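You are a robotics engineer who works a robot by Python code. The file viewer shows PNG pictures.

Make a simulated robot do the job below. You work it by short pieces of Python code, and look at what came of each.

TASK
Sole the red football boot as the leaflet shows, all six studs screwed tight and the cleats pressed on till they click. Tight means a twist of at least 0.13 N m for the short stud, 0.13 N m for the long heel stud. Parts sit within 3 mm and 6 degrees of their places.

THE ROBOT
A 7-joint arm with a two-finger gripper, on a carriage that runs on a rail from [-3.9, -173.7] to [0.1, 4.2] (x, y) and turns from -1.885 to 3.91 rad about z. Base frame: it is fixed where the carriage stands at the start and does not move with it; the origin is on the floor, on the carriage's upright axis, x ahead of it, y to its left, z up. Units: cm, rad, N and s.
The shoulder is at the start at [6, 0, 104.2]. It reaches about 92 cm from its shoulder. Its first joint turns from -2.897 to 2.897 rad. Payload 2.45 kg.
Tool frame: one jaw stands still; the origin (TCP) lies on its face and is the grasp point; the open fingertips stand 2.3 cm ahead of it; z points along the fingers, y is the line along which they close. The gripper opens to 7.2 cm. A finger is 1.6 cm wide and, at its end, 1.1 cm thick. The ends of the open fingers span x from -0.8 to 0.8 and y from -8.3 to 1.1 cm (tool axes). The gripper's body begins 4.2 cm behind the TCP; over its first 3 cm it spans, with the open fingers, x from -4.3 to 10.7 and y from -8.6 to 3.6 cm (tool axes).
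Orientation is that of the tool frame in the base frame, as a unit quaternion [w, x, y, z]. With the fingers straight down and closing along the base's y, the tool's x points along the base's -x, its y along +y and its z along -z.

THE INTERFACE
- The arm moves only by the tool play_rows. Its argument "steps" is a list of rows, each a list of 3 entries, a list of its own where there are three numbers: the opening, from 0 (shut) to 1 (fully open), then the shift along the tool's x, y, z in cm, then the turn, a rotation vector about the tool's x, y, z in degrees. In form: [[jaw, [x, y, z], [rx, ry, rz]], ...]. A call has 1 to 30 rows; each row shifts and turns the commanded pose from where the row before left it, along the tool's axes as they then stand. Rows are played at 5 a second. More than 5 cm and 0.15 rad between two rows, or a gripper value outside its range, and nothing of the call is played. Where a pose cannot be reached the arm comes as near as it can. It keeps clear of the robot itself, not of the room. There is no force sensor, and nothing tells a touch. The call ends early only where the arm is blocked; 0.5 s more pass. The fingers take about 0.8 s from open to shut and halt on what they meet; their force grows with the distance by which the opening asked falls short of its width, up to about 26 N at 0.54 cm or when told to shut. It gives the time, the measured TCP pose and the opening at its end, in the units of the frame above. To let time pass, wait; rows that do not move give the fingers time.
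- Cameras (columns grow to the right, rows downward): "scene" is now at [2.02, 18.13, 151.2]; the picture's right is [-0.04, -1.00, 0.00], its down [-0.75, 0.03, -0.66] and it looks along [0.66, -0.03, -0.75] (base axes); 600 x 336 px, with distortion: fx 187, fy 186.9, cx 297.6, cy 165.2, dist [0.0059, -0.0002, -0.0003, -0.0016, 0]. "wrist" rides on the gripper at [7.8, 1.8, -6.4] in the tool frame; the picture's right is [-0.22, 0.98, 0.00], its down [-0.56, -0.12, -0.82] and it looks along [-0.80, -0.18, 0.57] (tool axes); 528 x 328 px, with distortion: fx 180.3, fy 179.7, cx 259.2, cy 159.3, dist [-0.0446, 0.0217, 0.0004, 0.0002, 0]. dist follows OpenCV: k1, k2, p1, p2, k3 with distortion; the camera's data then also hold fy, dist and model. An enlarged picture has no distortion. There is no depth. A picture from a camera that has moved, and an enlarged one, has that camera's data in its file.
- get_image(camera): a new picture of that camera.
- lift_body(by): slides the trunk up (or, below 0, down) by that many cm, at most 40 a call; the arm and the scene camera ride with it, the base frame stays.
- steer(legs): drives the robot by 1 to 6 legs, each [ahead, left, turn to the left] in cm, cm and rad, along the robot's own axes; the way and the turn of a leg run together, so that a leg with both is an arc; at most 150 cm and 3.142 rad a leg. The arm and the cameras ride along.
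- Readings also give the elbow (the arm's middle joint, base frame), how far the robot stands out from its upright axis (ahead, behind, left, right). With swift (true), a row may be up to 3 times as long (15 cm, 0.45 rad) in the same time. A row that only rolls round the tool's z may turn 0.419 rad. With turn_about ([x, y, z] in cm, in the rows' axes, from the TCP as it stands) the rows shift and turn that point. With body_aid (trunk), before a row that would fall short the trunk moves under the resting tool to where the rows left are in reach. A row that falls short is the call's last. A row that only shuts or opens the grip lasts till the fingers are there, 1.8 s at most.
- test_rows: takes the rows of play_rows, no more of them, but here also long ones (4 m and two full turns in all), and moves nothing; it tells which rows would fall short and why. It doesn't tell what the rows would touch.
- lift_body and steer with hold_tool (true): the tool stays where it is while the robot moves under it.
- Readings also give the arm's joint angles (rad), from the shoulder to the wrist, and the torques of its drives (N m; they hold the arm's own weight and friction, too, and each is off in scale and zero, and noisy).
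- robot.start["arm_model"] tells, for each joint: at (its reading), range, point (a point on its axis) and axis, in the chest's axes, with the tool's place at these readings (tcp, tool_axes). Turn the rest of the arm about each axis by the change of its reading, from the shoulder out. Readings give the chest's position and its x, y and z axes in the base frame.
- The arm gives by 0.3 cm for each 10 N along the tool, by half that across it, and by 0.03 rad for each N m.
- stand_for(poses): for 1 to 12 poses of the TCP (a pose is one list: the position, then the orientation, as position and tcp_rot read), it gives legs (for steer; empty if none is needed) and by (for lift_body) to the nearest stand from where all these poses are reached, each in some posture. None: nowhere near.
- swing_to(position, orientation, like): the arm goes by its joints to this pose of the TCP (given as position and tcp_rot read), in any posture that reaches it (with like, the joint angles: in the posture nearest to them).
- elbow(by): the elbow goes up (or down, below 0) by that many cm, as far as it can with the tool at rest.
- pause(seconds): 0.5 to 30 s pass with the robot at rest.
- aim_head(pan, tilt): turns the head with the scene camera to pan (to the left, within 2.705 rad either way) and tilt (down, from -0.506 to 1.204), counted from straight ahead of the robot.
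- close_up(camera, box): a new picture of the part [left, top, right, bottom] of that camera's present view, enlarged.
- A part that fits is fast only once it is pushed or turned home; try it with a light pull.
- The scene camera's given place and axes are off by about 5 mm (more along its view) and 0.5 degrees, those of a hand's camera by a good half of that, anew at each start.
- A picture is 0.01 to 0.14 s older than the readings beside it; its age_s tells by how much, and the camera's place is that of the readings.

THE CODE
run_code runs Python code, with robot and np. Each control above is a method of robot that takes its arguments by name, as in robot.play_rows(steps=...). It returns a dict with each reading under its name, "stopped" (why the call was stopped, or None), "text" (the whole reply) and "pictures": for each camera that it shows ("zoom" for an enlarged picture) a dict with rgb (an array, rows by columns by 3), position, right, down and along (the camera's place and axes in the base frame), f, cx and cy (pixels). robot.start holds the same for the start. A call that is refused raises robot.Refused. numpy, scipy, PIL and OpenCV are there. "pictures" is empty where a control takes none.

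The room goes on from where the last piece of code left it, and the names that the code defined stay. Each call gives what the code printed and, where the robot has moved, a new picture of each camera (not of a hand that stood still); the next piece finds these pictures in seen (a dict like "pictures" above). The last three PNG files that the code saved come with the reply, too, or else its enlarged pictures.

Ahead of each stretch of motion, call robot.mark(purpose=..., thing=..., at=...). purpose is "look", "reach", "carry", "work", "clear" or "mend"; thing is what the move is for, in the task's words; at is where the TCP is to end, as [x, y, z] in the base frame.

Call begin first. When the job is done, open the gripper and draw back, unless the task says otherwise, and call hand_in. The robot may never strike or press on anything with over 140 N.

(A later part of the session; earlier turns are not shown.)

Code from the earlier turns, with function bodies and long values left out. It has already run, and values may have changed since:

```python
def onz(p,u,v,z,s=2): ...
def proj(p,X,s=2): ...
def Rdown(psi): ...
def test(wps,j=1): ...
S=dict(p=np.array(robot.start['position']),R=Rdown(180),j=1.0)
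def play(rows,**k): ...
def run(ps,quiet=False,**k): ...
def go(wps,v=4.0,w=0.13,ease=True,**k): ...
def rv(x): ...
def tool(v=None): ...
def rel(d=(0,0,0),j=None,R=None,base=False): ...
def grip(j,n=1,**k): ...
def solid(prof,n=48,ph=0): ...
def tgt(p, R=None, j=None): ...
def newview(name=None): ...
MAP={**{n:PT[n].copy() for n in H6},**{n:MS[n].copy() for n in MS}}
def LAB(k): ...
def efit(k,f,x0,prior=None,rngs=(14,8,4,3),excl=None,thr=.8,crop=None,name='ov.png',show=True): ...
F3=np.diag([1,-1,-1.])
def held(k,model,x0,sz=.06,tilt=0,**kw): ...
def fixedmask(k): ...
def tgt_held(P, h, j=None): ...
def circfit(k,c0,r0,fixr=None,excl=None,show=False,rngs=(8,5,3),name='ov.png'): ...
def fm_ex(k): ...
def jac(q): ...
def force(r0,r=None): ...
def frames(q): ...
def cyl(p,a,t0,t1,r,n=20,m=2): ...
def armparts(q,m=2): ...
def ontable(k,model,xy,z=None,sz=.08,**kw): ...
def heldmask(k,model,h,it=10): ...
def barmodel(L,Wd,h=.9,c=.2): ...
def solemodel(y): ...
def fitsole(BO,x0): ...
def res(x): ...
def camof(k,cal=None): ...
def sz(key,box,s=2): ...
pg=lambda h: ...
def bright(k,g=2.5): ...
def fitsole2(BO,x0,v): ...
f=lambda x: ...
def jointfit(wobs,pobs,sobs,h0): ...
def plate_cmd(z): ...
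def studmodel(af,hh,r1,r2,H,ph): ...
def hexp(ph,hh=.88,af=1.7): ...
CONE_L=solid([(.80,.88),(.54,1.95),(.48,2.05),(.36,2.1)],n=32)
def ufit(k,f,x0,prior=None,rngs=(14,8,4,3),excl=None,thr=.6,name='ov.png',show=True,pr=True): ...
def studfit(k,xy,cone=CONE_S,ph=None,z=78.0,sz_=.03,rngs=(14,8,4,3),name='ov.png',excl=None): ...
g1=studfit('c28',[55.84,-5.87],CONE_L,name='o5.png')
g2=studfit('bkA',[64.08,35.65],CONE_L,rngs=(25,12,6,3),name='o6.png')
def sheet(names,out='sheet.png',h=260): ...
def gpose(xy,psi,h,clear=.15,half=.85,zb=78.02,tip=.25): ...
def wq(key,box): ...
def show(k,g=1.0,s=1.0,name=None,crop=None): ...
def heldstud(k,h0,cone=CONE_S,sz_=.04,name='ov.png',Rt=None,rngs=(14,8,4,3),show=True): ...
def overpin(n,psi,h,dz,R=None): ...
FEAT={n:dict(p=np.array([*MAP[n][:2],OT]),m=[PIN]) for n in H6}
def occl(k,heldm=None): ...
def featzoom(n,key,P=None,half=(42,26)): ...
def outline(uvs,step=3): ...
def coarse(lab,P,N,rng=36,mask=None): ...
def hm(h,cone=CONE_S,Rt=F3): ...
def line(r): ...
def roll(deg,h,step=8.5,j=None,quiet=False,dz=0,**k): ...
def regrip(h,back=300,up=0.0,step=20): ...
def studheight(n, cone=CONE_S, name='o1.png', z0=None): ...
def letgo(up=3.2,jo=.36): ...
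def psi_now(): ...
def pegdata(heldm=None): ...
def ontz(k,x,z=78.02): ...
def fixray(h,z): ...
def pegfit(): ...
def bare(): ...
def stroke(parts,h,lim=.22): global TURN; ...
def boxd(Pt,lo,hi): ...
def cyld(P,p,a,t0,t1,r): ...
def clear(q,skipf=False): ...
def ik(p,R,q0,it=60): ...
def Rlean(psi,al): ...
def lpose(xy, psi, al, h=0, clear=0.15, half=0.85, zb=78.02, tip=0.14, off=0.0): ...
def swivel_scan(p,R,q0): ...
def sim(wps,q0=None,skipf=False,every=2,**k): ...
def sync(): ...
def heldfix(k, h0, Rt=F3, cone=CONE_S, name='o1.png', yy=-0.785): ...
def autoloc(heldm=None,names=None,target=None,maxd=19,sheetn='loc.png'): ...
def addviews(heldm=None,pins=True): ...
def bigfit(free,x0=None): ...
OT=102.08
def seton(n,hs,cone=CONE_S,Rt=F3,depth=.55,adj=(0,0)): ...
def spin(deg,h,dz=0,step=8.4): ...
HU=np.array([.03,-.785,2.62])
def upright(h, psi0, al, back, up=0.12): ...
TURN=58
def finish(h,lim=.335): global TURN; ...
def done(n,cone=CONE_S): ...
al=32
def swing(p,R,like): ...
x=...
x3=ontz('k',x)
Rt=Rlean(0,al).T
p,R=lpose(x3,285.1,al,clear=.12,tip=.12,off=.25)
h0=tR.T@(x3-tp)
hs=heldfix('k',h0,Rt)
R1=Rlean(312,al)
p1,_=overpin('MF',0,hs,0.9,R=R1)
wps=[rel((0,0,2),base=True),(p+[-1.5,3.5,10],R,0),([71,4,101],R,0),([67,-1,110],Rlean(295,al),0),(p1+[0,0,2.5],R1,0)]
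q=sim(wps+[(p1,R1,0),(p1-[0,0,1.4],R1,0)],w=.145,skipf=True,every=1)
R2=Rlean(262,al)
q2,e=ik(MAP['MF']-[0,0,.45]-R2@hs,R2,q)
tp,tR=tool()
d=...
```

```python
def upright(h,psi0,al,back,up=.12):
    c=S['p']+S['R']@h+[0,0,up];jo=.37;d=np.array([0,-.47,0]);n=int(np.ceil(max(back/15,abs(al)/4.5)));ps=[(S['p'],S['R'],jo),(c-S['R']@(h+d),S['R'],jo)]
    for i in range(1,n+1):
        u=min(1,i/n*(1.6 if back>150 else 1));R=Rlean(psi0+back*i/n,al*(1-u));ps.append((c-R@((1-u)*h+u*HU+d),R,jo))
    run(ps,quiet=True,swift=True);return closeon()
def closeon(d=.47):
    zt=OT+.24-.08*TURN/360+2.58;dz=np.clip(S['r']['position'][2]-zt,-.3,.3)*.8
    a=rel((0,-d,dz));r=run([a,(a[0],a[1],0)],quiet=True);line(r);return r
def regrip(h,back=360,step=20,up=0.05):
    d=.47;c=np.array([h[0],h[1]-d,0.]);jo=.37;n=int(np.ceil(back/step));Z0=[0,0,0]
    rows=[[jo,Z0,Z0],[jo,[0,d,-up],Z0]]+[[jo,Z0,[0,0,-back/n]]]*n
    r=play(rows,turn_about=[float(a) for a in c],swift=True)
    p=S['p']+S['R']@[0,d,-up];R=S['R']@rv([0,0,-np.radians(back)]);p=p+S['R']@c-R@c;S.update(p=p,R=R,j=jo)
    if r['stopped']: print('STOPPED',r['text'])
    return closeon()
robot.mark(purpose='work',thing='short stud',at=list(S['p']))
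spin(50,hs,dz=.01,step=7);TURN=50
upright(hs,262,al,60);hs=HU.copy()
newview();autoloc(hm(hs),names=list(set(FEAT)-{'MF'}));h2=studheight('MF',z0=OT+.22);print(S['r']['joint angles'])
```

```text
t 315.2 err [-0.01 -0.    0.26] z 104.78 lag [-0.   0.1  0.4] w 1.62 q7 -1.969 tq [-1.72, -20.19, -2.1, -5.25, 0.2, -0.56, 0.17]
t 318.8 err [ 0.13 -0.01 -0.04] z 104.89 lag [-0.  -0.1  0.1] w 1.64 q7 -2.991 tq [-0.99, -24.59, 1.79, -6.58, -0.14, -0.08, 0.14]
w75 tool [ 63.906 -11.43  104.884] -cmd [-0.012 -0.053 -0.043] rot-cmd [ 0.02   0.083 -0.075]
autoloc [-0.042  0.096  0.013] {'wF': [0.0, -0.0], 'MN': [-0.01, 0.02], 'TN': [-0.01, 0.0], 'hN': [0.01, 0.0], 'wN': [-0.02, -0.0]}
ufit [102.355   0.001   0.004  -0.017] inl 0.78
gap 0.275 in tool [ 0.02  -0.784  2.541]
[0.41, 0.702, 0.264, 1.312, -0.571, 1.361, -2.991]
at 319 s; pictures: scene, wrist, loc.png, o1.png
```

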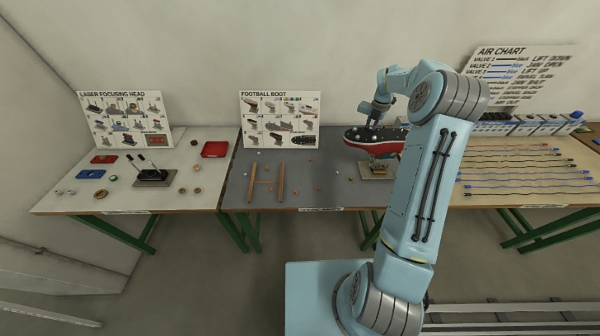

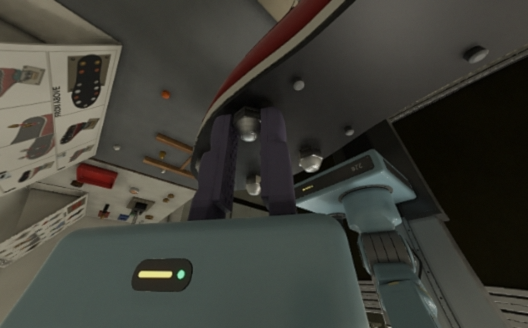

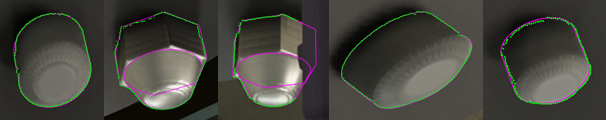

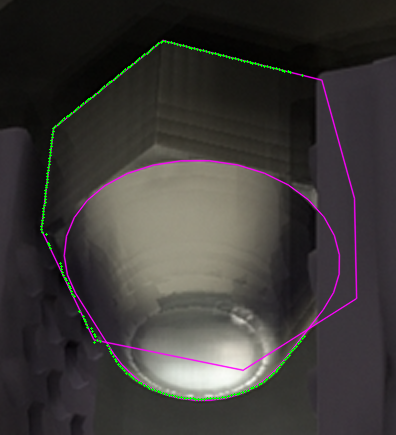

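```python
hs=np.array([.02,-.785,2.56])
go([rel((0,0,.14))],ease=False,quiet=True)
t=stroke([255,110],hs,.3)
if not t: regrip(hs);t=stroke([255,105],hs,.3)
if not t: regrip(hs);finish(hs)
print(TURN,psi_now(),S['r']['joint angles']);newview();wq('k',[200,70,300,150]);show('k',1.5,.4)
```

```text
t 325.6 err [0.06 0.06 0.09] z 104.82 lag [-0.   0.3  0. ] w 1.64 q7 0.864 tq [0.77, -22.7, -4.98, -5.58, -0.55, -0.55, 0.09]
t 328.5 err [0.03 0.01 0.1 ] z 104.81 lag [-0.1  0.1  0.2] w 1.59 q7 2.389 tq [-0.41, -22.24, -5.55, -3.54, 0.39, -0.19, 0.12]
t 334.0 err [-0.05 -0.03 -0.01] z 104.66 lag [-0.2  0.1 -0.2] w 1.6 q7 -2.894 tq [-1.21, -24.02, 2.5, -6.62, -0.01, 0.1, 0.09]
t 340.4 err [0.03 0.2  0.04] z 104.65 lag [ 0.2  0.1 -0. ] w 1.59 q7 0.937 tq [0.55, -26.21, -6.35, -5.67, -0.64, -0.32, 0.04]
t 343.5 err [-0.11  0.06  0.  ] z 104.59 lag [0.1 0.1 0.3] w 1.59 q7 2.388 tq [-0.32, -25.77, -8.34, -4.23, 0.1, -0.22, 0.13]
t 349.2 err [-0.12 -0.02  0.05] z 104.63 lag [ 0.1  0.1 -0. ] w 1.63 q7 -2.899 tq [-1.9, -24.48, 2.91, -7.27, 0.15, -0.21, 0.1]
t 355.6 err [-0.17 -0.07  0.01] z 104.53 lag [-0.1  0.2  0.2] w 1.63 q7 0.932 tq [-0.54, -26.3, -5.24, -7.12, 0.04, -0.27, 0.09]
t 356.7 err [-0.07 -0.01  0.17] z 104.69 lag [0.1 0.1 0.2] w 1.63 q7 1.328 tq [0.09, -25.72, -6.81, -6.35, -0.13, -0.72, 0.11]
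t 357.6 err [-0.05  0.06  0.24] z 104.75 lag [0.1 0.  0. ] w 1.63 q7 1.682 tq [-0.33, -26.7, -7.42, -5.44, -0.07, -0.55, 0.26]
t 358.4 err [-0.13  0.14  0.05] z 104.56 lag [-0.  -0.1 -0.5] w 1.63 q7 1.913 tq [0.46, -26.04, -7.39, -5.49, 0.09, -0.29, 0.36]
stop at 1100.5
1100.5 351.49999999999994 [-0.295, 0.997, -1.204, 1.297, 0.389, 1.716, 1.913]
w76 tool [ 64.188 -11.504 104.566] -cmd [-0.093  0.04   0.059] rot-cmd [0.038 0.124 0.463]
at 358 s; pictures: scene, wrist, k.png
```

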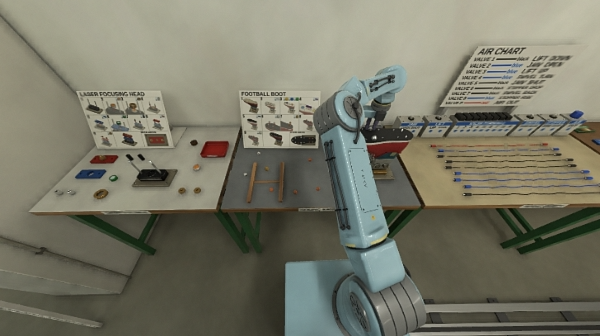

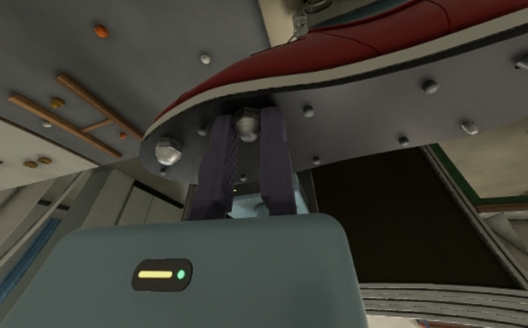

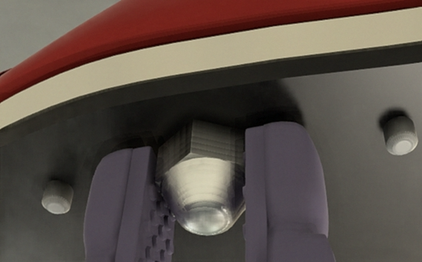

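```python
done('MF')
robot.mark(purpose='clear',thing='short stud',at=list(S['p']+[0,0,4]))
go(letgo(4),v=1.8,quiet=True);newview();sync()
al=-22;g1[:2]=[55.92,-5.78];p,R=lpose(g1,143.4,al,off=-.15)
wps=[([54,-4,110],Rlean(65,-8),.42),([49,0,103],Rlean(130,-18),.42),(p+[-3.5,2.6,9],R,.42),(p+[0,0,4],R,.42)]
q=sim(wps+[(p,R,.42)],w=.145,every=1,skipf=True);print(clear(q));show('k',1,.2)
```

```text
w77 tool [ 64.279 -11.837 108.714] -cmd [0.049 0.053 0.208] rot-cmd [-0.003  0.087 -0.182]
worst {'boot': ('motor', 0.9, [55.0, -4.0, 86.0]), 'leaf': ('motor', 22.8, [56.0, -5.0, 81.0]), 'rack': ('cam', 20.8, [56.0, -5.0, 81.0]), 'table': ('cam', 3.7, [56.0, -5.0, 81.0])} q [-0.1   0.87 -0.26  2.04  0.25 -0.09  0.39] elbow [ 39.   6. 127.]
{'boot': ('fing', 2.2), 'leaf': ('motor', 22.8), 'rack': ('cam', 20.8), 'table': ('cam', 3.7)}
at 360 s; pictures: scene, wrist, k.png
```

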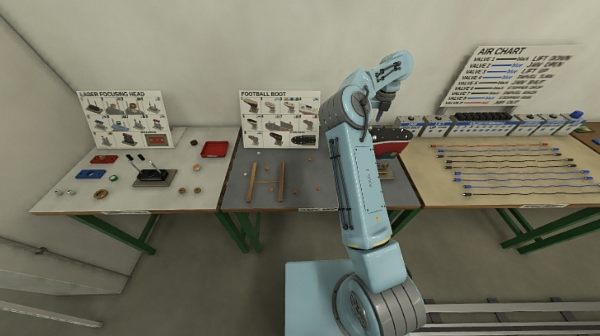

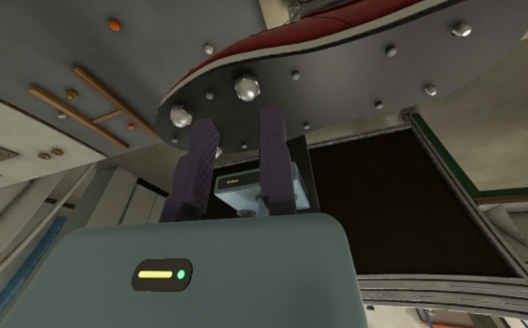

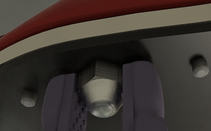

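```python
def approach(xy,psi,al,mid,off=0):
    p,R=lpose(xy,psi,al,off=off);u=-R[:,2].copy();u[2]=0;u/=np.linalg.norm(u)
    return p,R,mid+[(p+u*5+[0,0,7],R,.42),(p+u*2.2+[0,0,3],R,.42)],p+u*1+[0,0,2]
for psi,al,off in((143.4,-20,-.15),(203.4,-17,-.1),(23.4,17,.1),(323.4-360,22,.15)):
    mid=[([54,-5,110],Rlean(0 if psi<30 else psi-80,al/2),.42),([47,-3,104],Rlean(psi-(0 if psi<30 else 20),al),.42)]
    p,R,wps,hv=approach(g1,psi,al,mid,off);print(psi,al);q=sim(wps+[(hv,R,.42),(p,R,.42)],w=.145,every=1,skipf=True)
show('k',1,.2)
```

```text
143.4 -20
worst {'boot': ('motor', 2.1, [56.0, -5.0, 81.0]), 'leaf': ('motor', 22.7, [56.0, -5.0, 81.0]), 'rack': ('cam', 20.3, [53.0, -3.0, 85.0]), 'table': ('cam', 4.1, [56.0, -5.0, 81.0])} q [-0.08  0.87 -0.24  2.02  0.19 -0.04  0.42] elbow [ 39.   6. 127.]
203.4 -17
worst {'boot': ('hous', 0.0, [54.0, -5.0, 82.0]), 'leaf': ('motor', 25.0, [55.0, -5.0, 81.0]), 'rack': ('motor', 27.9, [55.0, -5.0, 81.0]), 'table': ('cam', 4.7, [55.0, -5.0, 81.0])} q [ 0.4   0.86  0.2   2.02  0.71  0.07 -1.43] elbow [ 37.  -8. 128.]
23.4 17
worst {'boot': ('cam', 0.0, [50.0, -7.0, 92.0]), 'leaf': ('cam', 21.4, [56.0, -7.0, 81.0]), 'rack': ('hous', 25.9, [56.0, -7.0, 81.0]), 'table': ('motor', 5.4, [56.0, -7.0, 81.0])} q [-0.28  1.06 -0.78  1.97  1.41  0.93  0.86] elbow [ 42.  11. 122.]
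-36.60000000000002 22
worst {'boot': ('cam', 0.0, [51.0, -3.0, 88.0]), 'leaf': ('hous', 21.0, [55.0, -6.0, 81.0]), 'rack': ('fb', 23.3, [55.0, -6.0, 81.0]), 'table': ('motor', 4.9, [55.0, -6.0, 81.0])} q [-0.67  1.38 -1.2   2.08  1.63  1.04  1.96] elbow [ 40.  26. 111.]
at 360 s; pictures: k.png
```

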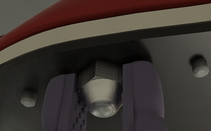

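```python
psi,al=143.4,-20
mid=[([54,-5,110],Rlean(63,-10),.42),([47,-2,104],Rlean(125,al),.42)]
p,R,wps,hv=approach(g1,psi,al,mid,-.15);test([(a,b) for a,b,c in wps]+[(hv,R),(p,R)])
robot.mark(purpose='reach',thing='long heel stud',at=list(p))
go(wps[:3],w=.145);print(clear(S['r']['joint angles']));q=sim(wps[3:]+[(hv,R,.42),(p,R,.42)],every=1,skipf=True)
go(wps[3:],v=2,quiet=True);go([(hv,R,.42)],v=.7,ease=False);print(clear(S['r']['joint angles']))
newview();sync();featzoom(None,'k',P=g1[:3]+[0,0,1],half=(60,40));x=studfit('k',g1[:2],CONE_L,ph=53.4,z=78.02,sz_=.015,rngs=(40,18,6,3));print(ontz('k',x))
```

```text
every row is in reach
t 365.0 pos [51.76, -1.85, 87.6] err [-0.231 -0.234  0.005] rerr [-0.079  0.01   0.123] w 3.05 stop None
  q [-0.209, 0.668, -0.328, 2.196, 0.15, 0.016, 0.457] tq [-1.23, -19.1, -0.45, -2.91, -0.26, -0.37, 0.04] chest [0.04, 3.93, 104.19]
{'boot': ('motor', 3.6), 'leaf': ('fing', 27.5), 'rack': ('cam', 20.4), 'table': ('cam', 11.1)}
worst {'boot': ('motor', 2.1, [56.0, -5.0, 81.0]), 'leaf': ('motor', 22.7, [56.0, -5.0, 81.0]), 'rack': ('cam', 20.2, [53.0, -2.0, 86.0]), 'table': ('cam', 4.1, [56.0, -5.0, 81.0])} q [-0.08  0.87 -0.24  2.02  0.15 -0.04  0.46] elbow [ 39.   6. 127.]
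t 367.1 pos [55.06, -4.11, 82.52] err [-0.142 -0.109 -0.075] rerr [ 0.035 -0.006  0.177] w 3.05 stop None
  q [-0.099, 0.82, -0.257, 2.066, 0.147, -0.026, 0.452] tq [-1.16, -22.04, -0.87, -2.72, -0.17, -0.31, 0.01] chest [0.06, 3.96, 104.19]
{'boot': ('motor', 2.2), 'leaf': ('motor', 23.9), 'rack': ('cam', 21.0), 'table': ('cam', 6.0)}
w78 tool [55.114 -4.126 82.472] -cmd [-0.089 -0.125 -0.123] rot-cmd [-0.005 -0.018  0.102]
stud [55.96  -5.961 77.947] flats 55.308009009309885 inl 0.98
[55.882 -5.869 78.02 ]
at 367 s; pictures: scene, wrist, ov.png
```

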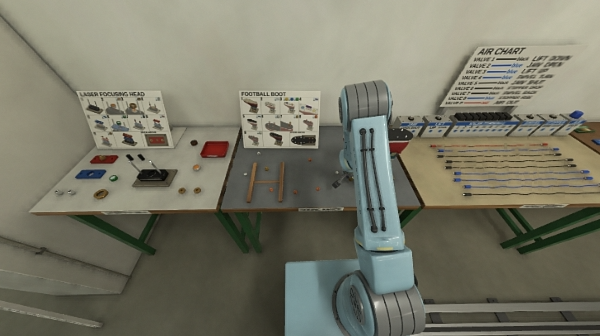

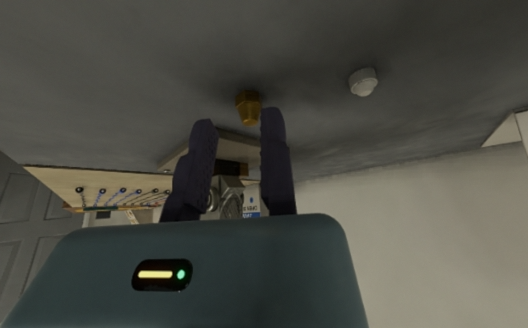

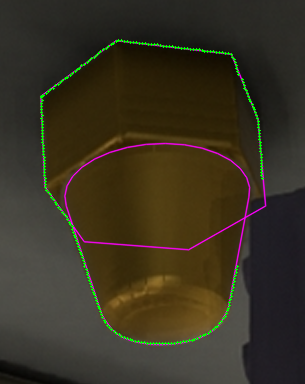

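```python
wq('f_wm2',[325,55,400,105])
x3=ontz('k',x);Rt=Rlean(0,al).T
p,R=lpose(x3,145.0,al,clear=.12,tip=.14,off=-.15);u=-R[:,2].copy();u[2]=0;u/=np.linalg.norm(u)
go([tgt(p+u*.4+[0,0,1],R=R,j=.36),tgt(p,R=R,j=.33)],v=.6,ease=False,quiet=True);grip(0)
newview();sync();tp,tR=tool();h0=tR.T@(x3-tp);print(h0)
wq('k',[205,80,295,150]);hs=heldfix('k',h0,Rt,CONE_L)
R1=Rlean(135,al);p1,_=overpin('HF',0,hs,0.9,R=R1)
wps=[(p+u*.6+[0,0,1.6],R,0),(p+u*2.4+[0,0,3.2],R,0),(p+u*5+[0,0,7],R,0),([47,-3,104],R,0),([51,-10,110],Rlean(140,al),0),(p1+[-2,1,3],R1,0),(p1+[0,0,1.6],R1,0)]
q=sim(wps+[(p1,R1,0),(p1-[0,0,1.4],R1,0)],w=.145,skipf=True,every=1)
R2=Rlean(77,al);q2,e=ik(MAP['HF']-[0,0,.45]-R2@hs,R2,q);print(q2,e,clear(q2,True))
```

```text
t 368.8 pos [56.0, -4.73, 80.74] err [ 0.083 -0.021  0.145] rerr [ 0.059  0.049 -0.1  ] w 1.63 stop None
  q [-0.061, 0.867, -0.229, 2.032, 0.136, -0.052, 0.442] tq [-1.25, -21.89, -0.81, -2.79, -0.14, -0.35, 0.02] chest [0.07, 3.96, 104.19]
w79 tool [55.881 -4.753 80.672] -cmd [-0.035 -0.043  0.077] rot-cmd [ 0.012  0.024 -0.217]
[ 0.3   -0.911  2.713]
ufit [ 0.269 -0.788  2.71  -0.025] inl 0.79
held [ 0.267 -0.787  2.713] 0.0
worst {'boot': ('motor', 2.1, [55.0, -4.0, 82.0]), 'leaf': ('motor', 23.8, [55.0, -4.0, 82.0]), 'rack': ('cam', 20.6, [53.0, -3.0, 85.0]), 'table': ('cam', 5.9, [55.0, -4.0, 82.0])} q [ 0.09  0.69 -0.52  1.45  0.07  0.88 -0.09] elbow [ 34.  -1. 133.]
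[-0.065  0.944 -0.913  1.15  -0.007  1.408  0.724] 9.88629133304503e-05 {'boot': ('cam', 3.3), 'leaf': ('cam', 29.6), 'rack': ('cam', 47.0), 'table': ('cam', 28.5)}
at 369 s; pictures: scene, wrist, o1.png
```

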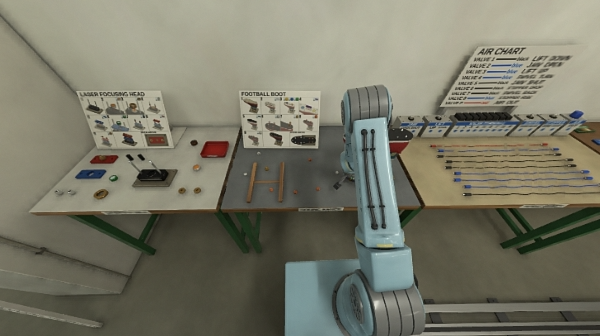

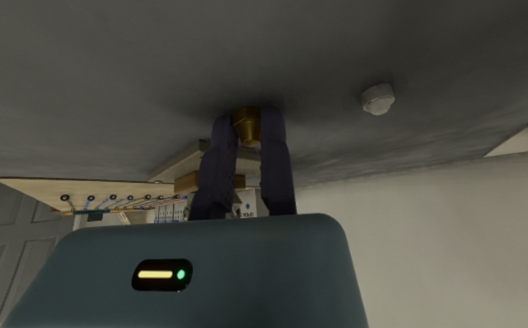

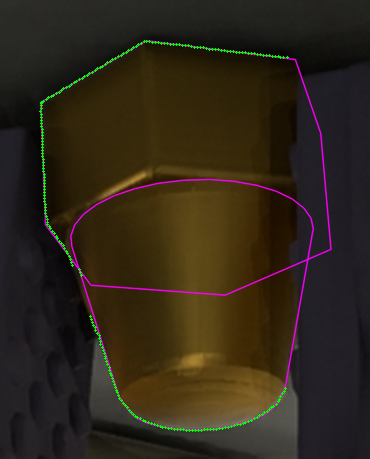

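```python
robot.mark(purpose='carry',thing='long heel stud',at=list(p1-[0,0,1.4]))
go(wps[:2],v=2,quiet=True);go(wps[2:],quiet=True);go([(p1,R1,0)],v=.6,ease=False)
newview();autoloc(hm(hs,CONE_L,Rt),names=list(FEAT),target='HF');tp,tR=tool();print(tp+tR@hs-MAP['HF']);sync()
wq('k',[205,80,295,150]);h2=heldfix('k',hs,Rt,CONE_L)
```

```text
t 374.1 pos [63.16, -23.02, 106.29] err [ 0.039 -0.038 -0.026] rerr [-0.078 -0.034 -0.013] w 1.57 stop None
  q [0.103, 0.67, -0.501, 1.428, 0.033, 0.909, -0.072] tq [-1.08, -22.68, -1.84, -6.68, -0.2, -0.51, 0.06] chest [0.07, 3.96, 104.19]
w80 tool [ 63.18  -23.038 106.317] -cmd [ 0.06  -0.056  0.001] rot-cmd [-0.134 -0.108 -0.115]
autoloc [-0.06   0.024  0.01 ] {'HN': [0.01, -0.0], 'HF': [-0.01, -0.01], 'hF': [-0.01, 0.01]}
[ 0.003 -0.037  0.913]
ufit [ 0.506 -0.667  2.386 -0.03 ] inl 0.67
held [ 0.233 -0.768  2.675] 0.41
at 374 s; pictures: scene, wrist, loc.png, o1.png
```

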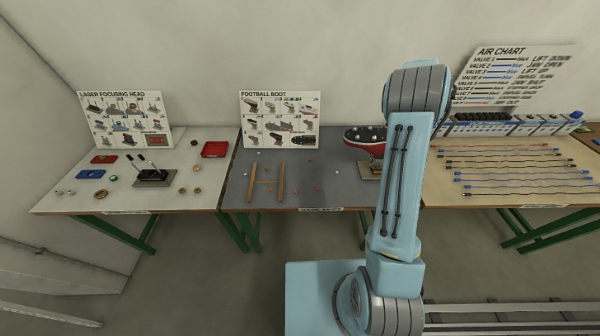

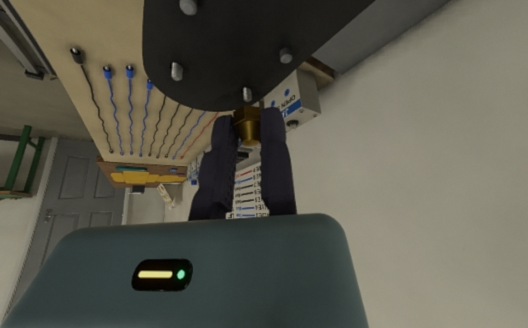

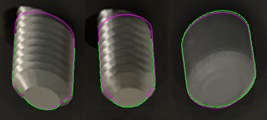

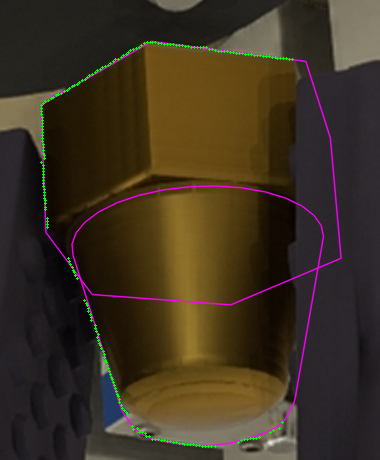

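```python
go([tgt_held(MAP['HF']+[0,0,.55],hs),tgt_held(MAP['HF']+[0,0,.17],hs)],v=.3,ease=False,quiet=True)
newview();autoloc(hm(hs,CONE_L,Rt),names=list(FEAT),sheetn='loc0.png');tp,tR=tool();d=tp+tR@hs-MAP['HF'];print(d)
if np.linalg.norm(d[:2])<.25: d,F=seton('HF',hs,CONE_L,Rt=Rt,depth=.6)
```

```text
w81 tool [ 63.172 -22.923 105.595] -cmd [0.054 0.054 0.011] rot-cmd [-0.073 -0.153 -0.186]
autoloc [-0.064  0.01   0.047] {'HN': [0.0, -0.01], 'hN': [0.0, 0.0], 'hF': [-0.01, 0.0]}
[-0.009  0.067  0.227]
t 376.1 err [0.01 0.11 0.2 ] z 104.96 lag [ 0.1 -0.1  0.1] w 1.57 q7 -0.063 tq [-1.63, -20.35, -0.96, -6.26, 0.02, -0.66, 0.06]
w82 tool [ 63.11  -22.984 104.933] -cmd [-0.016  0.06   0.176] rot-cmd [-0.104 -0.057 -0.253]
autoloc [-0.047  0.053  0.061] {'HN': [-0.0, -0.01], 'hN': [0.0, 0.0], 'hF': [-0.01, 0.0]}
F [-3.641  0.684  4.528] stud-pin [-0.059  0.047 -0.42 ]
at 376 s; pictures: scene, wrist, loc0.png, loc.png
```

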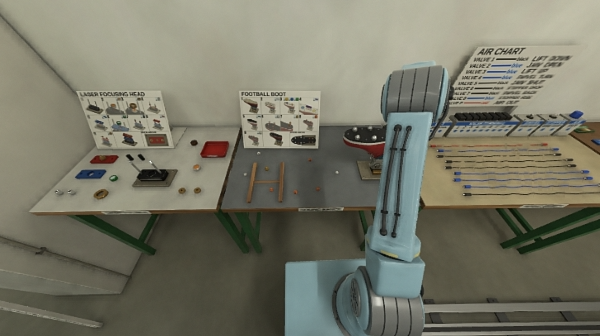

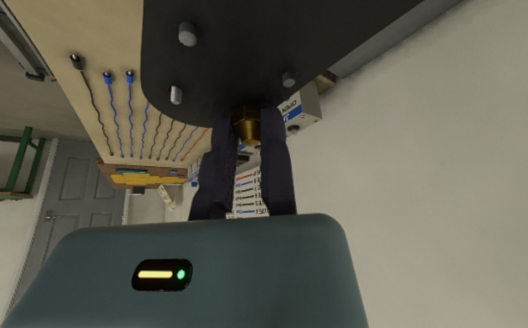

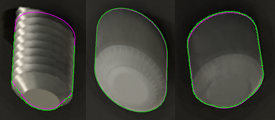

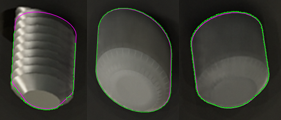

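```python
tp,tR=tool();hs=tR.T@(MAP['HF']-[0,0,.465]-tp);print(hs)
robot.mark(purpose='work',thing='long heel stud',at=list(S['p']))
spin(58,hs,dz=.01,step=7.5);TURN=58
upright(hs,77,al,240);hs=HU.copy()
newview();autoloc(hm(hs,CONE_L),names=list(set(FEAT)-{'HF'}));h2=studheight('HF',CONE_L,z0=OT+.22);print(S['r']['joint angles'])
```

```text
[ 0.212 -0.779  2.78 ]
t 378.1 err [-0.02  0.22  0.24] z 104.99 lag [-0.  -0.2 -0.2] w 1.57 q7 0.735 tq [-1.11, -22.62, -3.81, -4.11, -0.18, -0.11, 0.13]
t 383.7 err [-0.    0.09 -0.1 ] z 104.77 lag [-0.   0.3 -0.2] w 1.61 q7 -3.007 tq [-2.1, -25.67, 5.22, -6.39, 0.07, -0.02, 0.04]
w83 tool [ 62.555 -24.604 104.765] -cmd [ 0.004  0.077 -0.106] rot-cmd [-0.044 -0.126  0.196]
autoloc [-0.06  -0.009  0.032] {'HN': [0.0, -0.0]}
ufit [102.317   0.004  -0.     -0.029] inl 0.86
gap 0.237 in tool [-0.007 -0.807  2.481]
[0.789, 0.871, 0.688, 1.127, -0.986, 1.559, -3.007]
at 384 s; pictures: scene, wrist, loc.png, o1.png
```

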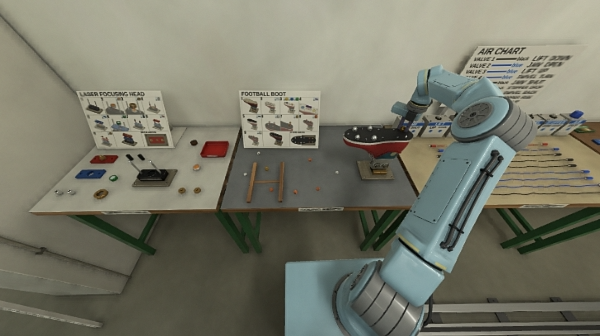

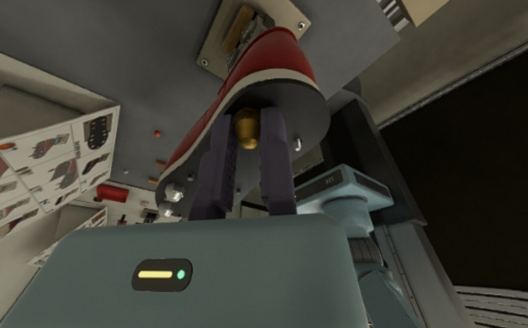

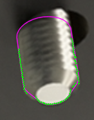

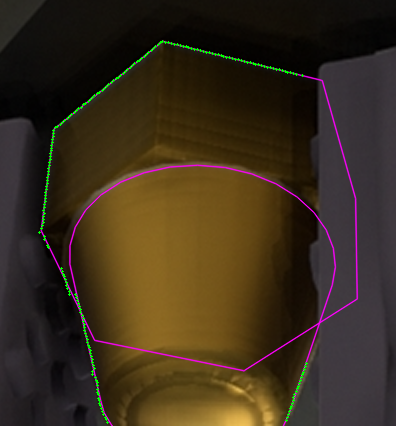

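```python
hs=np.array([.0,-.785,2.5])
go([rel((0,0,.1))],ease=False,quiet=True)
t=stroke([255,112],hs,.3)
if not t: regrip(hs);t=stroke([255,105],hs,.3)
if not t: regrip(hs);finish(hs)
print(TURN,psi_now(),S['r']['joint angles']);newview();wq('k',[200,70,300,150]);show('k',1.5,.4)
```

```text
t 390.4 err [ 0.04  0.05 -0.01] z 104.7 lag [ 0.3 -0.1 -0. ] w 1.61 q7 1.091 tq [-1.35, -26.51, -0.13, -7.78, 0.05, -0.18, 0.1]
t 393.6 err [-0.08  0.09  0.01] z 104.7 lag [ 0.  -0.3  0.3] w 1.61 q7 2.791 tq [-3.25, -27.69, -2.39, -7.95, 0.7, -0.19, 0.12]
t 399.1 err [ 0.09 -0.01  0.1 ] z 104.72 lag [-0.3 -0.  -0. ] w 1.66 q7 -2.889 tq [-1.96, -25.86, 5.35, -6.62, 0.09, -0.13, 0.08]
t 405.5 err [0.15 0.23 0.22] z 104.78 lag [0.3 0.  0.1] w 1.66 q7 1.206 tq [0.17, -26.47, -1.37, -7.94, -0.4, -0.37, 0.06]
t 408.6 err [ 0.07 -0.14  0.09] z 104.63 lag [ 0.  -0.3  0.2] w 1.6 q7 2.784 tq [-2.44, -25.99, -2.43, -6.63, 0.39, 0.25, 0.11]
t 413.9 err [ 0.01 -0.02  0.2 ] z 104.76 lag [-0.2  0.2  0.1] w 1.63 q7 -2.89 tq [-3.08, -25.96, 5.87, -6.37, 0.36, -0.06, 0.06]
t 420.3 err [ 0.05 -0.03  0.19] z 104.69 lag [ 0.3 -0.1  0.1] w 1.63 q7 1.201 tq [-1.08, -27.01, -0.56, -7.25, -0.19, -0.34, 0.1]
t 421.3 err [-0.02  0.1   0.27] z 104.77 lag [ 0.3 -0.1  0.2] w 1.6 q7 1.471 tq [-1.64, -28.36, -0.57, -8.08, 0.19, -0.19, 0.1]
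t 422.2 err [0.04 0.06 0.06] z 104.55 lag [ 0.2 -0.1  0. ] w 1.6 q7 1.869 tq [-1.75, -26.82, -1.01, -7.03, 0.17, -0.09, 0.18]
t 423.0 err [-0.07  0.1   0.17] z 104.66 lag [ 0.   0.  -0.6] w 1.64 q7 2.119 tq [-1.04, -26.03, -2.12, -6.18, 0.06, 0.1, 0.37]
stop at 1100.5
1100.5 354.5 [0.262, 0.84, -0.438, 1.089, -0.11, 1.522, 2.119]
w84 tool [ 63.012 -24.824 104.652] -cmd [0.001 0.064 0.164] rot-cmd [0.02  0.129 0.527]
at 423 s; pictures: scene, wrist, k.png
```

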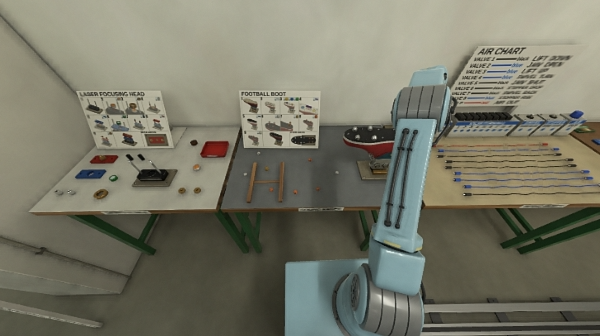

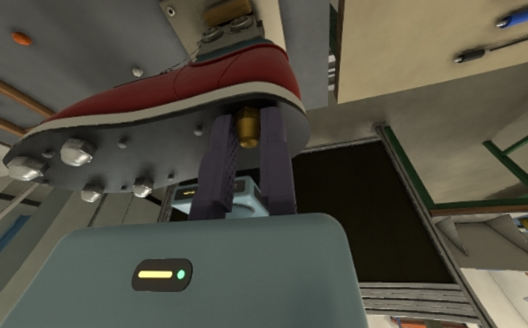

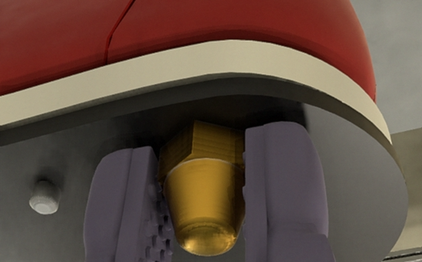

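```python
done('HF',CONE_L)
robot.mark(purpose='clear',thing='long heel stud',at=list(S['p']+[0,0,4.4]))
go(letgo(4.4),v=2,quiet=True);newview();sync()
p,R=gpose(g2,139.8,0)
wps=[([60,4,110],Rdown(70),.42),([62,29,98],Rdown(130),.42),(p+[0,0,4.5],R,.42)]
q=sim(wps+[(p,R,.42)],w=.145)
robot.mark(purpose='reach',thing='long heel stud',at=list(p))
go(wps,w=.145,quiet=True);go([(p+[0,0,2.6],R,0.42)],v=.7,ease=False)
newview();sync();featzoom(None,'k',P=g2[:3]+[0,0,1],half=(60,40));x=studfit('k',g2[:2],CONE_L,ph=49.8,z=78.02,sz_=.015,rngs=(40,18,6,3));print(ontz('k',x))
```

```text
w85 tool [ 63.011 -25.201 109.098] -cmd [0.034 0.035 0.21 ] rot-cmd [ 0.018  0.112 -0.094]
worst {'boot': ('fing', 2.6, [63.0, -24.0, 109.0]), 'leaf': ('motor', 11.8, [65.0, 36.0, 81.0]), 'rack': ('fing', 3.0, [65.0, 36.0, 81.0]), 'table': ('hous', 6.8, [65.0, 36.0, 81.0])} q [-0.43  1.2   0.17  1.04 -0.48  1.08  1.02] elbow [ 41.  21. 115.]
t 431.0 pos [64.72, 36.35, 83.06] err [-0.012 -0.04  -0.11 ] rerr [-0.186 -0.176 -0.148] w 3.06 stop None
  q [-0.436, 1.152, 0.154, 1.058, -0.48, 1.105, 1.012] tq [-1.46, -29.99, 1.98, -6.13, -0.08, -0.03, 0.11] chest [0.08, 4.04, 104.24]
w86 tool [64.688 36.281 83.074] -cmd [-0.044 -0.109 -0.096] rot-cmd [-0.304 -0.167 -0.202]
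stud [64.063 35.531 78.014] flats 49.65964188120938 inl 0.97
[64.06  35.535 78.02 ]
at 431 s; pictures: scene, wrist, ov.png
```

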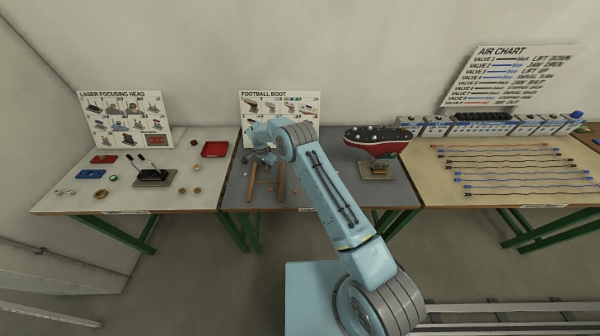

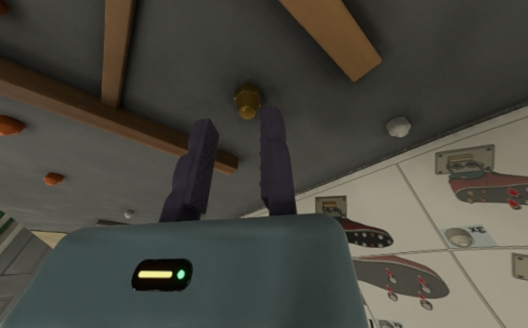

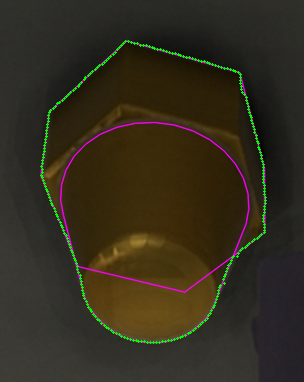

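```python
wq('f_wf2',[365,105,435,150])
x3=ontz('k',x);p,R=gpose(x3,139.9,0,clear=.12,tip=.28)
go([tgt(p+[0,0,1.4],R=R,j=.36),tgt(p,R=R,j=.33)],v=.6,ease=False,quiet=True);grip(0)
newview();sync();tp,tR=tool();h0=tR.T@(x3-tp);print(h0)
wq('k',[205,80,295,150]);hs=heldfix('k',h0,F3,CONE_L)
p1,R1=overpin('HN',326,hs,0.9)
wps=[rel((0,0,-3)),([61,25,99],Rdown(175),0),([56,6,110],Rdown(235),0),(p1+[-1,3,3.3],Rdown(315),0),(p1+[0,0,1.6],R1,0)]
q=sim(wps+[(p1,R1,0),(p1-[0,0,1.4],R1,0)],w=.145,skipf=True)
robot.mark(purpose='carry',thing='long heel stud',at=list(p1-[0,0,1.4]))
go(wps,w=.145,quiet=True);go([(p1,R1,0)],v=.6,ease=False)
newview();autoloc(hm(hs,CONE_L),names=list(FEAT),target='HN');tp,tR=tool();print(tp+tR@hs-MAP['HN']);sync()
```

```text
t 433.2 pos [64.84, 36.35, 80.77] err [0.155 0.073 0.17 ] rerr [-0.294 -0.137  0.222] w 1.63 stop None
  q [-0.438, 1.196, 0.152, 1.038, -0.475, 1.077, 1.012] tq [-1.36, -29.37, 2.11, -5.98, -0.12, 0.06, 0.05] chest [0.07, 4.04, 104.24]
w87 tool [64.817 36.319 80.731] -cmd [0.132 0.042 0.131] rot-cmd [-0.31  -0.132  0.232]
[ 0.093 -1.08   2.714]
ufit [ 0.122 -0.785  2.707 -0.019] inl 0.74
held [ 0.121 -0.785  2.709] 0.0
ik short 24 [ 58.26  -24.494 106.968] 0.8
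worst {'boot': ('hous', 5.0, [58.0, -24.0, 105.0]), 'leaf': ('motor', 12.8, [65.0, 36.0, 83.0]), 'rack': ('hous', 7.1, [65.0, 36.0, 83.0]), 'table': ('hous', 8.9, [65.0, 36.0, 83.0])} q [ 1.04  0.93  1.12  1.33 -1.32  1.64 -2.99] elbow [ 26. -23. 127.]
t 440.3 pos [58.25, -24.41, 106.26] err [-0.01   0.084 -0.146] rerr [-0.11   0.033 -0.189] w 1.6 stop None
  q [1.101, 1.065, 1.391, 1.312, -1.637, 1.876, -2.986] tq [-0.87, -24.45, 8.83, -3.4, 0.0, -0.05, 0.03] chest [0.07, 3.98, 104.2]
w88 tool [ 58.224 -24.471 106.18 ] -cmd [-0.036  0.022 -0.226] rot-cmd [-0.076  0.117 -0.183]
autoloc [-0.061  0.017  0.086] {'HF': [-0.02, 0.01], 'wF': [0.01, -0.0], 'hF': [0.0, -0.01]}
[-0.101  0.035  0.758]
at 440 s; pictures: scene, wrist, o1.png, loc.png
```

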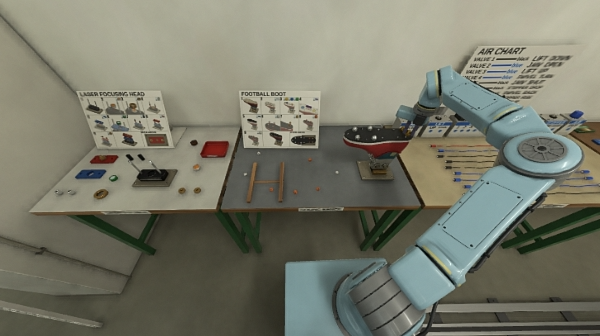

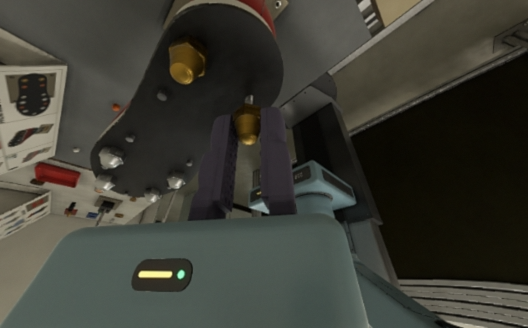

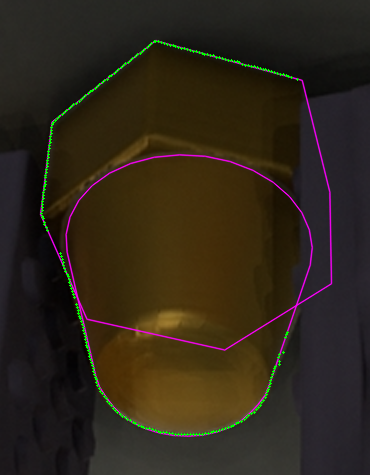

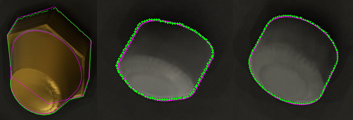

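```python
go([tgt_held(MAP['HN']+[0,0,.5],hs),tgt_held(MAP['HN']+[0,0,.17],hs)],v=.3,ease=False,quiet=True)
newview();autoloc(hm(hs,CONE_L),names=list(FEAT),sheetn='loc0.png');tp,tR=tool();d=tp+tR@hs-MAP['HN'];print(d)
if np.linalg.norm(d[:2])<.25: d,F=seton('HN',hs,CONE_L,depth=.6)
```

```text
w89 tool [ 58.238 -24.471 105.781] -cmd [-0.026  0.019  0.103] rot-cmd [-0.067  0.146 -0.186]
autoloc [-0.001  0.006  0.021] {'HF': [-0.01, 0.01], 'wF': [0.01, 0.0], 'hF': [0.0, -0.01]}
[-0.029  0.025  0.294]
t 442.6 err [0.03 0.06 0.35] z 105.13 lag [-0.2  0.2  0.2] w 1.6 q7 -2.967 tq [-3.68, -21.35, 8.48, -2.41, 0.4, -0.36, 0.06]
w90 tool [ 58.333 -24.547 105.059] -cmd [ 0.04  -0.032  0.275] rot-cmd [-0.198  0.05  -0.243]
autoloc [-0.031  0.018  0.059] {'HF': [-0.02, 0.02], 'wF': [0.01, -0.0], 'hF': [0.0, -0.01]}
F [-2.745 -2.678  4.466] stud-pin [ 0.041 -0.045 -0.39 ]
at 443 s; pictures: scene, wrist, loc0.png, loc.png
```

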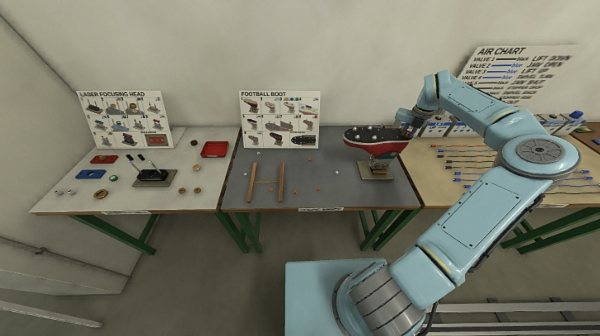

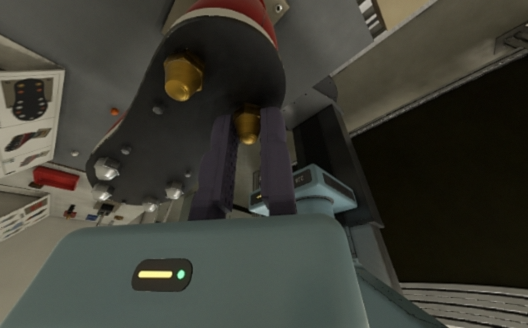

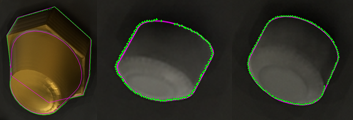

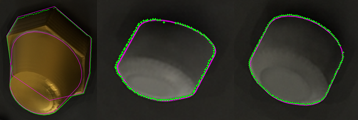

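```python
tp,tR=tool();hs=tR.T@(MAP['HN']-[0,0,.465]-tp);print(hs);hs[1]=-.785
robot.mark(purpose='work',thing='long heel stud',at=list(S['p']))
TURN=0
t=stroke([255,122],hs,.3)
if not t:
    newview();autoloc(hm(hs,CONE_L),names=list(set(FEAT)-{'HN'}));tp,tR=tool();print(tp+tR@hs-MAP['HN'])
    regrip(hs);t=stroke([255,105],hs,.3)
if not t: regrip(hs);finish(hs)
print(TURN,psi_now(),S['r']['joint angles']);newview();wq('k',[200,70,300,150]);show('k',1.5,.4)
```

```text
[ 0.061 -0.8    2.784]
t 449.0 err [ 0.01 -0.06  0.27] z 105.0 lag [-0.1 -0.3  0.1] w 1.6 q7 1.442 tq [-2.33, -23.62, 8.88, -1.01, 0.48, 0.21, 0.12]
t 455.9 err [-0.1  -0.06  0.33] z 105.03 lag [ 0.1  0.5 -0.1] w 1.6 q7 2.574 tq [-3.32, -22.17, -3.42, -3.95, 0.17, 0.78, 0.0]
w91 tool [ 58.135 -24.366 105.014] -cmd [ 0.001 -0.021  0.313] rot-cmd [-0.289 -0.283 -0.027]
autoloc [-0.008  0.003 -0.014] {'HF': [-0.02, -0.01], 'hF': [0.01, 0.01]}
[-0.01  -0.02  -0.581]
t 461.5 err [ 0.1  -0.05  0.37] z 104.99 lag [-0.1  0.  -0.3] w 1.59 q7 -2.882 tq [-2.72, -22.94, 4.87, -5.48, 0.41, -0.14, 0.11]
t 467.9 err [0.09 0.05 0.37] z 104.93 lag [ 0.2 -0.3 -0. ] w 1.59 q7 1.065 tq [-2.91, -22.58, -0.91, -6.15, 0.35, 0.31, 0.12]
t 470.8 err [ 0.16 -0.03  0.37] z 104.91 lag [-0.3  0.3  0.1] w 1.59 q7 2.583 tq [-4.58, -23.45, -3.06, -4.37, 0.41, 1.09, 0.04]
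t 476.6 err [0.02 0.06 0.37] z 104.78 lag [-0.5 -0.  -0.2] w 1.61 q7 -2.875 tq [-2.47, -22.87, 5.15, -5.94, 0.42, -0.13, 0.07]
t 483.0 err [0.08 0.04 0.41] z 104.76 lag [-0.1 -0.3  0.3] w 1.61 q7 1.075 tq [-4.26, -23.07, 0.11, -5.64, 0.8, 0.78, 0.11]
t 484.9 err [ 0.07 -0.03  0.27] z 104.61 lag [-0.2 -0.1  0.3] w 1.61 q7 2.046 tq [-4.29, -25.14, -2.55, -7.1, 0.75, 0.67, 0.07]
t 486.0 err [-0.06  0.06  0.47] z 104.8 lag [-0.3 -0.   0.1] w 1.61 q7 2.402 tq [-3.61, -24.64, -3.53, -6.7, 0.83, 0.46, 0.18]
t 486.7 err [-0.03  0.04  0.4 ] z 104.73 lag [-0.5  0.4 -0.1] w 1.61 q7 2.639 tq [-4.07, -25.19, -3.92, -6.01, 0.96, 0.67, 0.31]
t 487.3 err [0.05 0.06 0.34] z 104.67 lag [-0.4 -0.  -0.5] w 1.65 q7 2.752 tq [-3.89, -25.02, -4.44, -6.56, 1.15, 0.57, 0.41]
stop at 1109.0
1109.0 297.0 [-0.038, 0.895, -1.045, 1.347, 0.295, 1.58, 2.752]
w92 tool [ 58.131 -24.107 104.673] -cmd [0.075 0.093 0.346] rot-cmd [-0.161  0.348  0.437]
at 487 s; pictures: scene, wrist, loc.png, k.png
```

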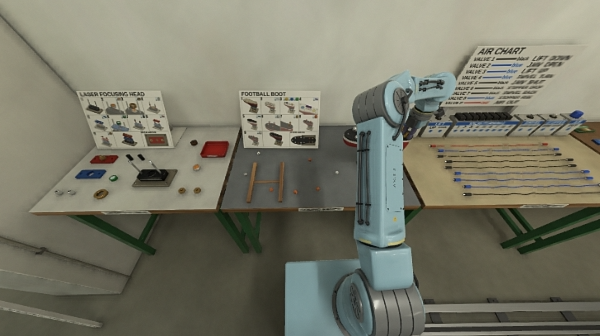

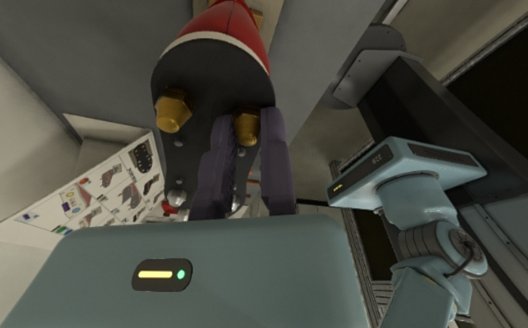

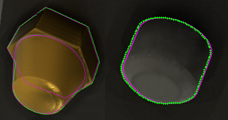

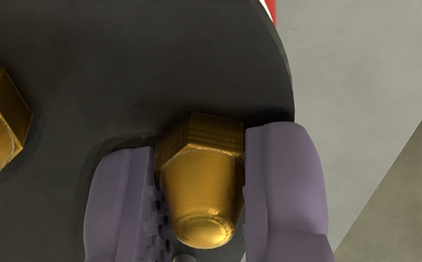

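```python
done('HN',CONE_L)
robot.mark(purpose='clear',thing='long heel stud',at=list(S['p']+[0,0,4.4]))
go(letgo(4.4),v=2,quiet=True);newview();sync()
c=camof('f_wm2');xy=onz(camof('c'),717,335,78.6)[:2];print(xy)
f=lambda x:[proj(c,m+[x[0],x[1],77.98]) for m in(solid([(x[2]-.04,0),(x[2],.04),(x[2],x[3])]),solid([(x[4],x[3]),(x[5],x[6])]))]
xc,sc=ufit('f_wm2',f,[*xy,.72,.75,.62,.3,1.25],prior=lambda x:[(x[4]-x[2]+.1)/.03],rngs=(40,20,10,5,3),name='o1.png')
show('f_wm2',1.5,.5,name='o2.png');sheet(['o1.png','o2.png'],h=330)
CLP=dict(o1=('c',446,203),o2=('c',517,500),wm=('c',717,335),wl=('b',233,535))
CL={n:onz(camof(k),u,v,78.62) for n,(k,u,v) in CLP.items()}
for n,(u,v) in dict(o3=(787,506),o4=(552,483),wf=(429,128),o1b=(929,191),o2b=(1007,475)).items(): CL[n]=onz(camof('t2'),u,v,78.62)
print(CL)
```

```text
w93 tool [ 57.876 -24.152 109.204] -cmd [0.132 0.206 0.477] rot-cmd [-0.063  0.047 -0.204]
[60.078  0.281]
ufit [60.344  0.109  0.755  0.774  0.678  0.362  1.241] inl 0.91
{'o1': array([69.421, 13.076, 78.62 ]), 'o2': array([50.808, 10.875, 78.62 ]), 'wm': array([60.062,  0.286, 78.62 ]), 'wl': array([60.922, 45.916, 78.62 ]), 'o3': array([49.611, 21.429, 78.62 ]), 'o4': array([51.363, 32.603, 78.62 ]), 'wf': array([75.592, 40.814, 78.62 ]), 'o1b': array([69.601, 13.05 , 78.62 ]), 'o2b': array([50.937, 10.844, 78.62 ])}
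at 489 s; pictures: scene, wrist, sheet.png
```

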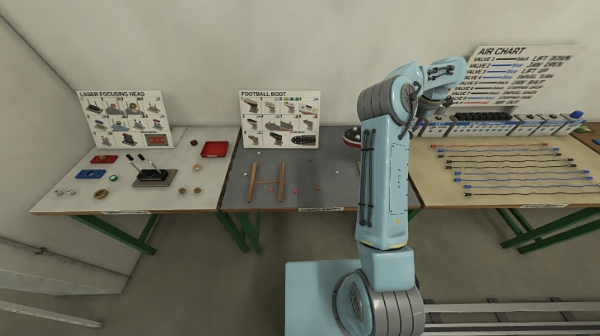

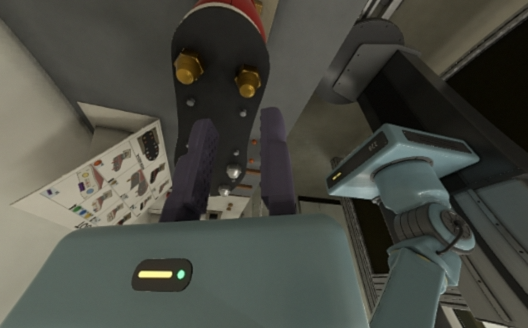

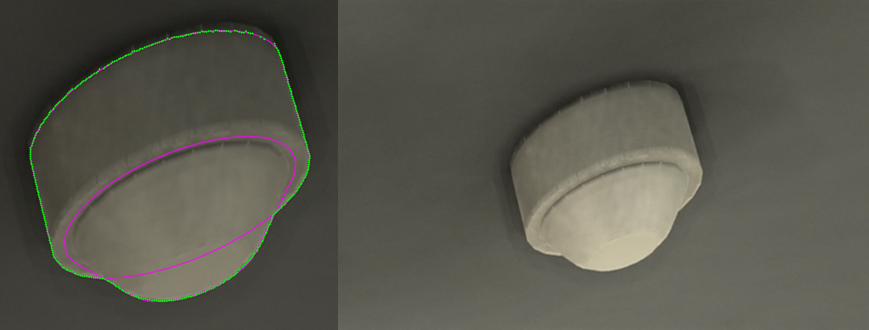

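```python
def cleatm(r=.75,h=.82,r1=.63,r2=.35,H=1.3): return [solid([(r-.06,0),(r,.06),(r,h-.06),(r-.06,h)]),solid([(r1,h),(r2,H)])]
CM=cleatm()
def cleatfit(xy,z=77.99,name='ov.png'):
    featzoom(None,'k',P=np.array([*xy[:2],78.6]),half=(60,40));c=camof('k');f=lambda x:[proj(c,m+x[:3]) for m in CM]
    P,N=outline(f(np.array([*xy[:2],z])));ex=fm_ex('k');ok=~ex(P);d=coarse(LAB('k'),P[ok],N[ok],rng=50,mask=occl('k'))
    x0=onz(c,*(proj(c,[*xy[:2],z+.6])+d),z+.6)
    x,sc=ufit('k',f,[x0[0],x0[1],z],lambda x:[(x[2]-z)/.015],(10,5,3),ex,name=name);x3=ontz('k',x,z);print('cleat',x3);return x3
CL['o1']=(CL['o1']+CL['o1b'])/2;CL['o2']=(CL['o2']+CL['o2b'])/2
p,R=gpose(CL['o2'],88.5,0,half=.75)
wps=[([52,-6,110],Rdown(10),.42),([51,8,101],Rdown(75),.4),(p+[0,0,3.8],R,.4)]
q=sim(wps+[(p,R,.42)],w=.145)
robot.mark(purpose='reach',thing='orange cleat',at=list(p))
go(wps,w=.145,quiet=True);go([(p+[0,0,2.0],R,0.38)],v=.7,ease=False)
newview();sync();x3=cleatfit(CL['o2'])
c=camof('k');f=lambda x:[proj(c,m+[x[0],x[1],77.99]) for m in cleatm(*x[2:])]
xc,sc=ufit('k',f,[*x3[:2],.75,.82,.63,.35,1.3],lambda x:[(x[4]-.63)/.02],(5,3),fm_ex('k'),name='o1.png')
```

```text
worst {'boot': ('fing', 2.8, [58.0, -23.0, 109.0]), 'leaf': ('motor', 24.3, [52.0, 11.0, 81.0]), 'rack': ('cam', 8.1, [52.0, 11.0, 81.0]), 'table': ('hous', 6.8, [52.0, 11.0, 81.0])} q [-0.3   0.85 -0.2   1.99  0.36  0.39  1.23] elbow [ 38.  13. 128.]
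t 495.3 pos [51.59, 10.6, 82.51] err [-0.182 -0.236 -0.06 ] rerr [-0.158  0.326  0.041] w 2.73 stop None
  q [-0.314, 0.81, -0.223, 2.005, 0.333, 0.438, 1.225] tq [-0.91, -21.92, -0.47, -2.65, -0.15, -0.02, 0.02] chest [0.08, 3.97, 104.27]
w94 tool [51.601 10.576 82.44 ] -cmd [-0.171 -0.26  -0.13 ] rot-cmd [-0.188  0.338  0.109]
ufit [51.023 10.809 78.053] inl 0.82
cleat [51.008 10.761 77.99 ]
ufit [51.015 10.781  0.743  0.897  0.63   0.449  1.199] inl 0.99
at 495 s; pictures: scene, wrist, ov.png, o1.png
```

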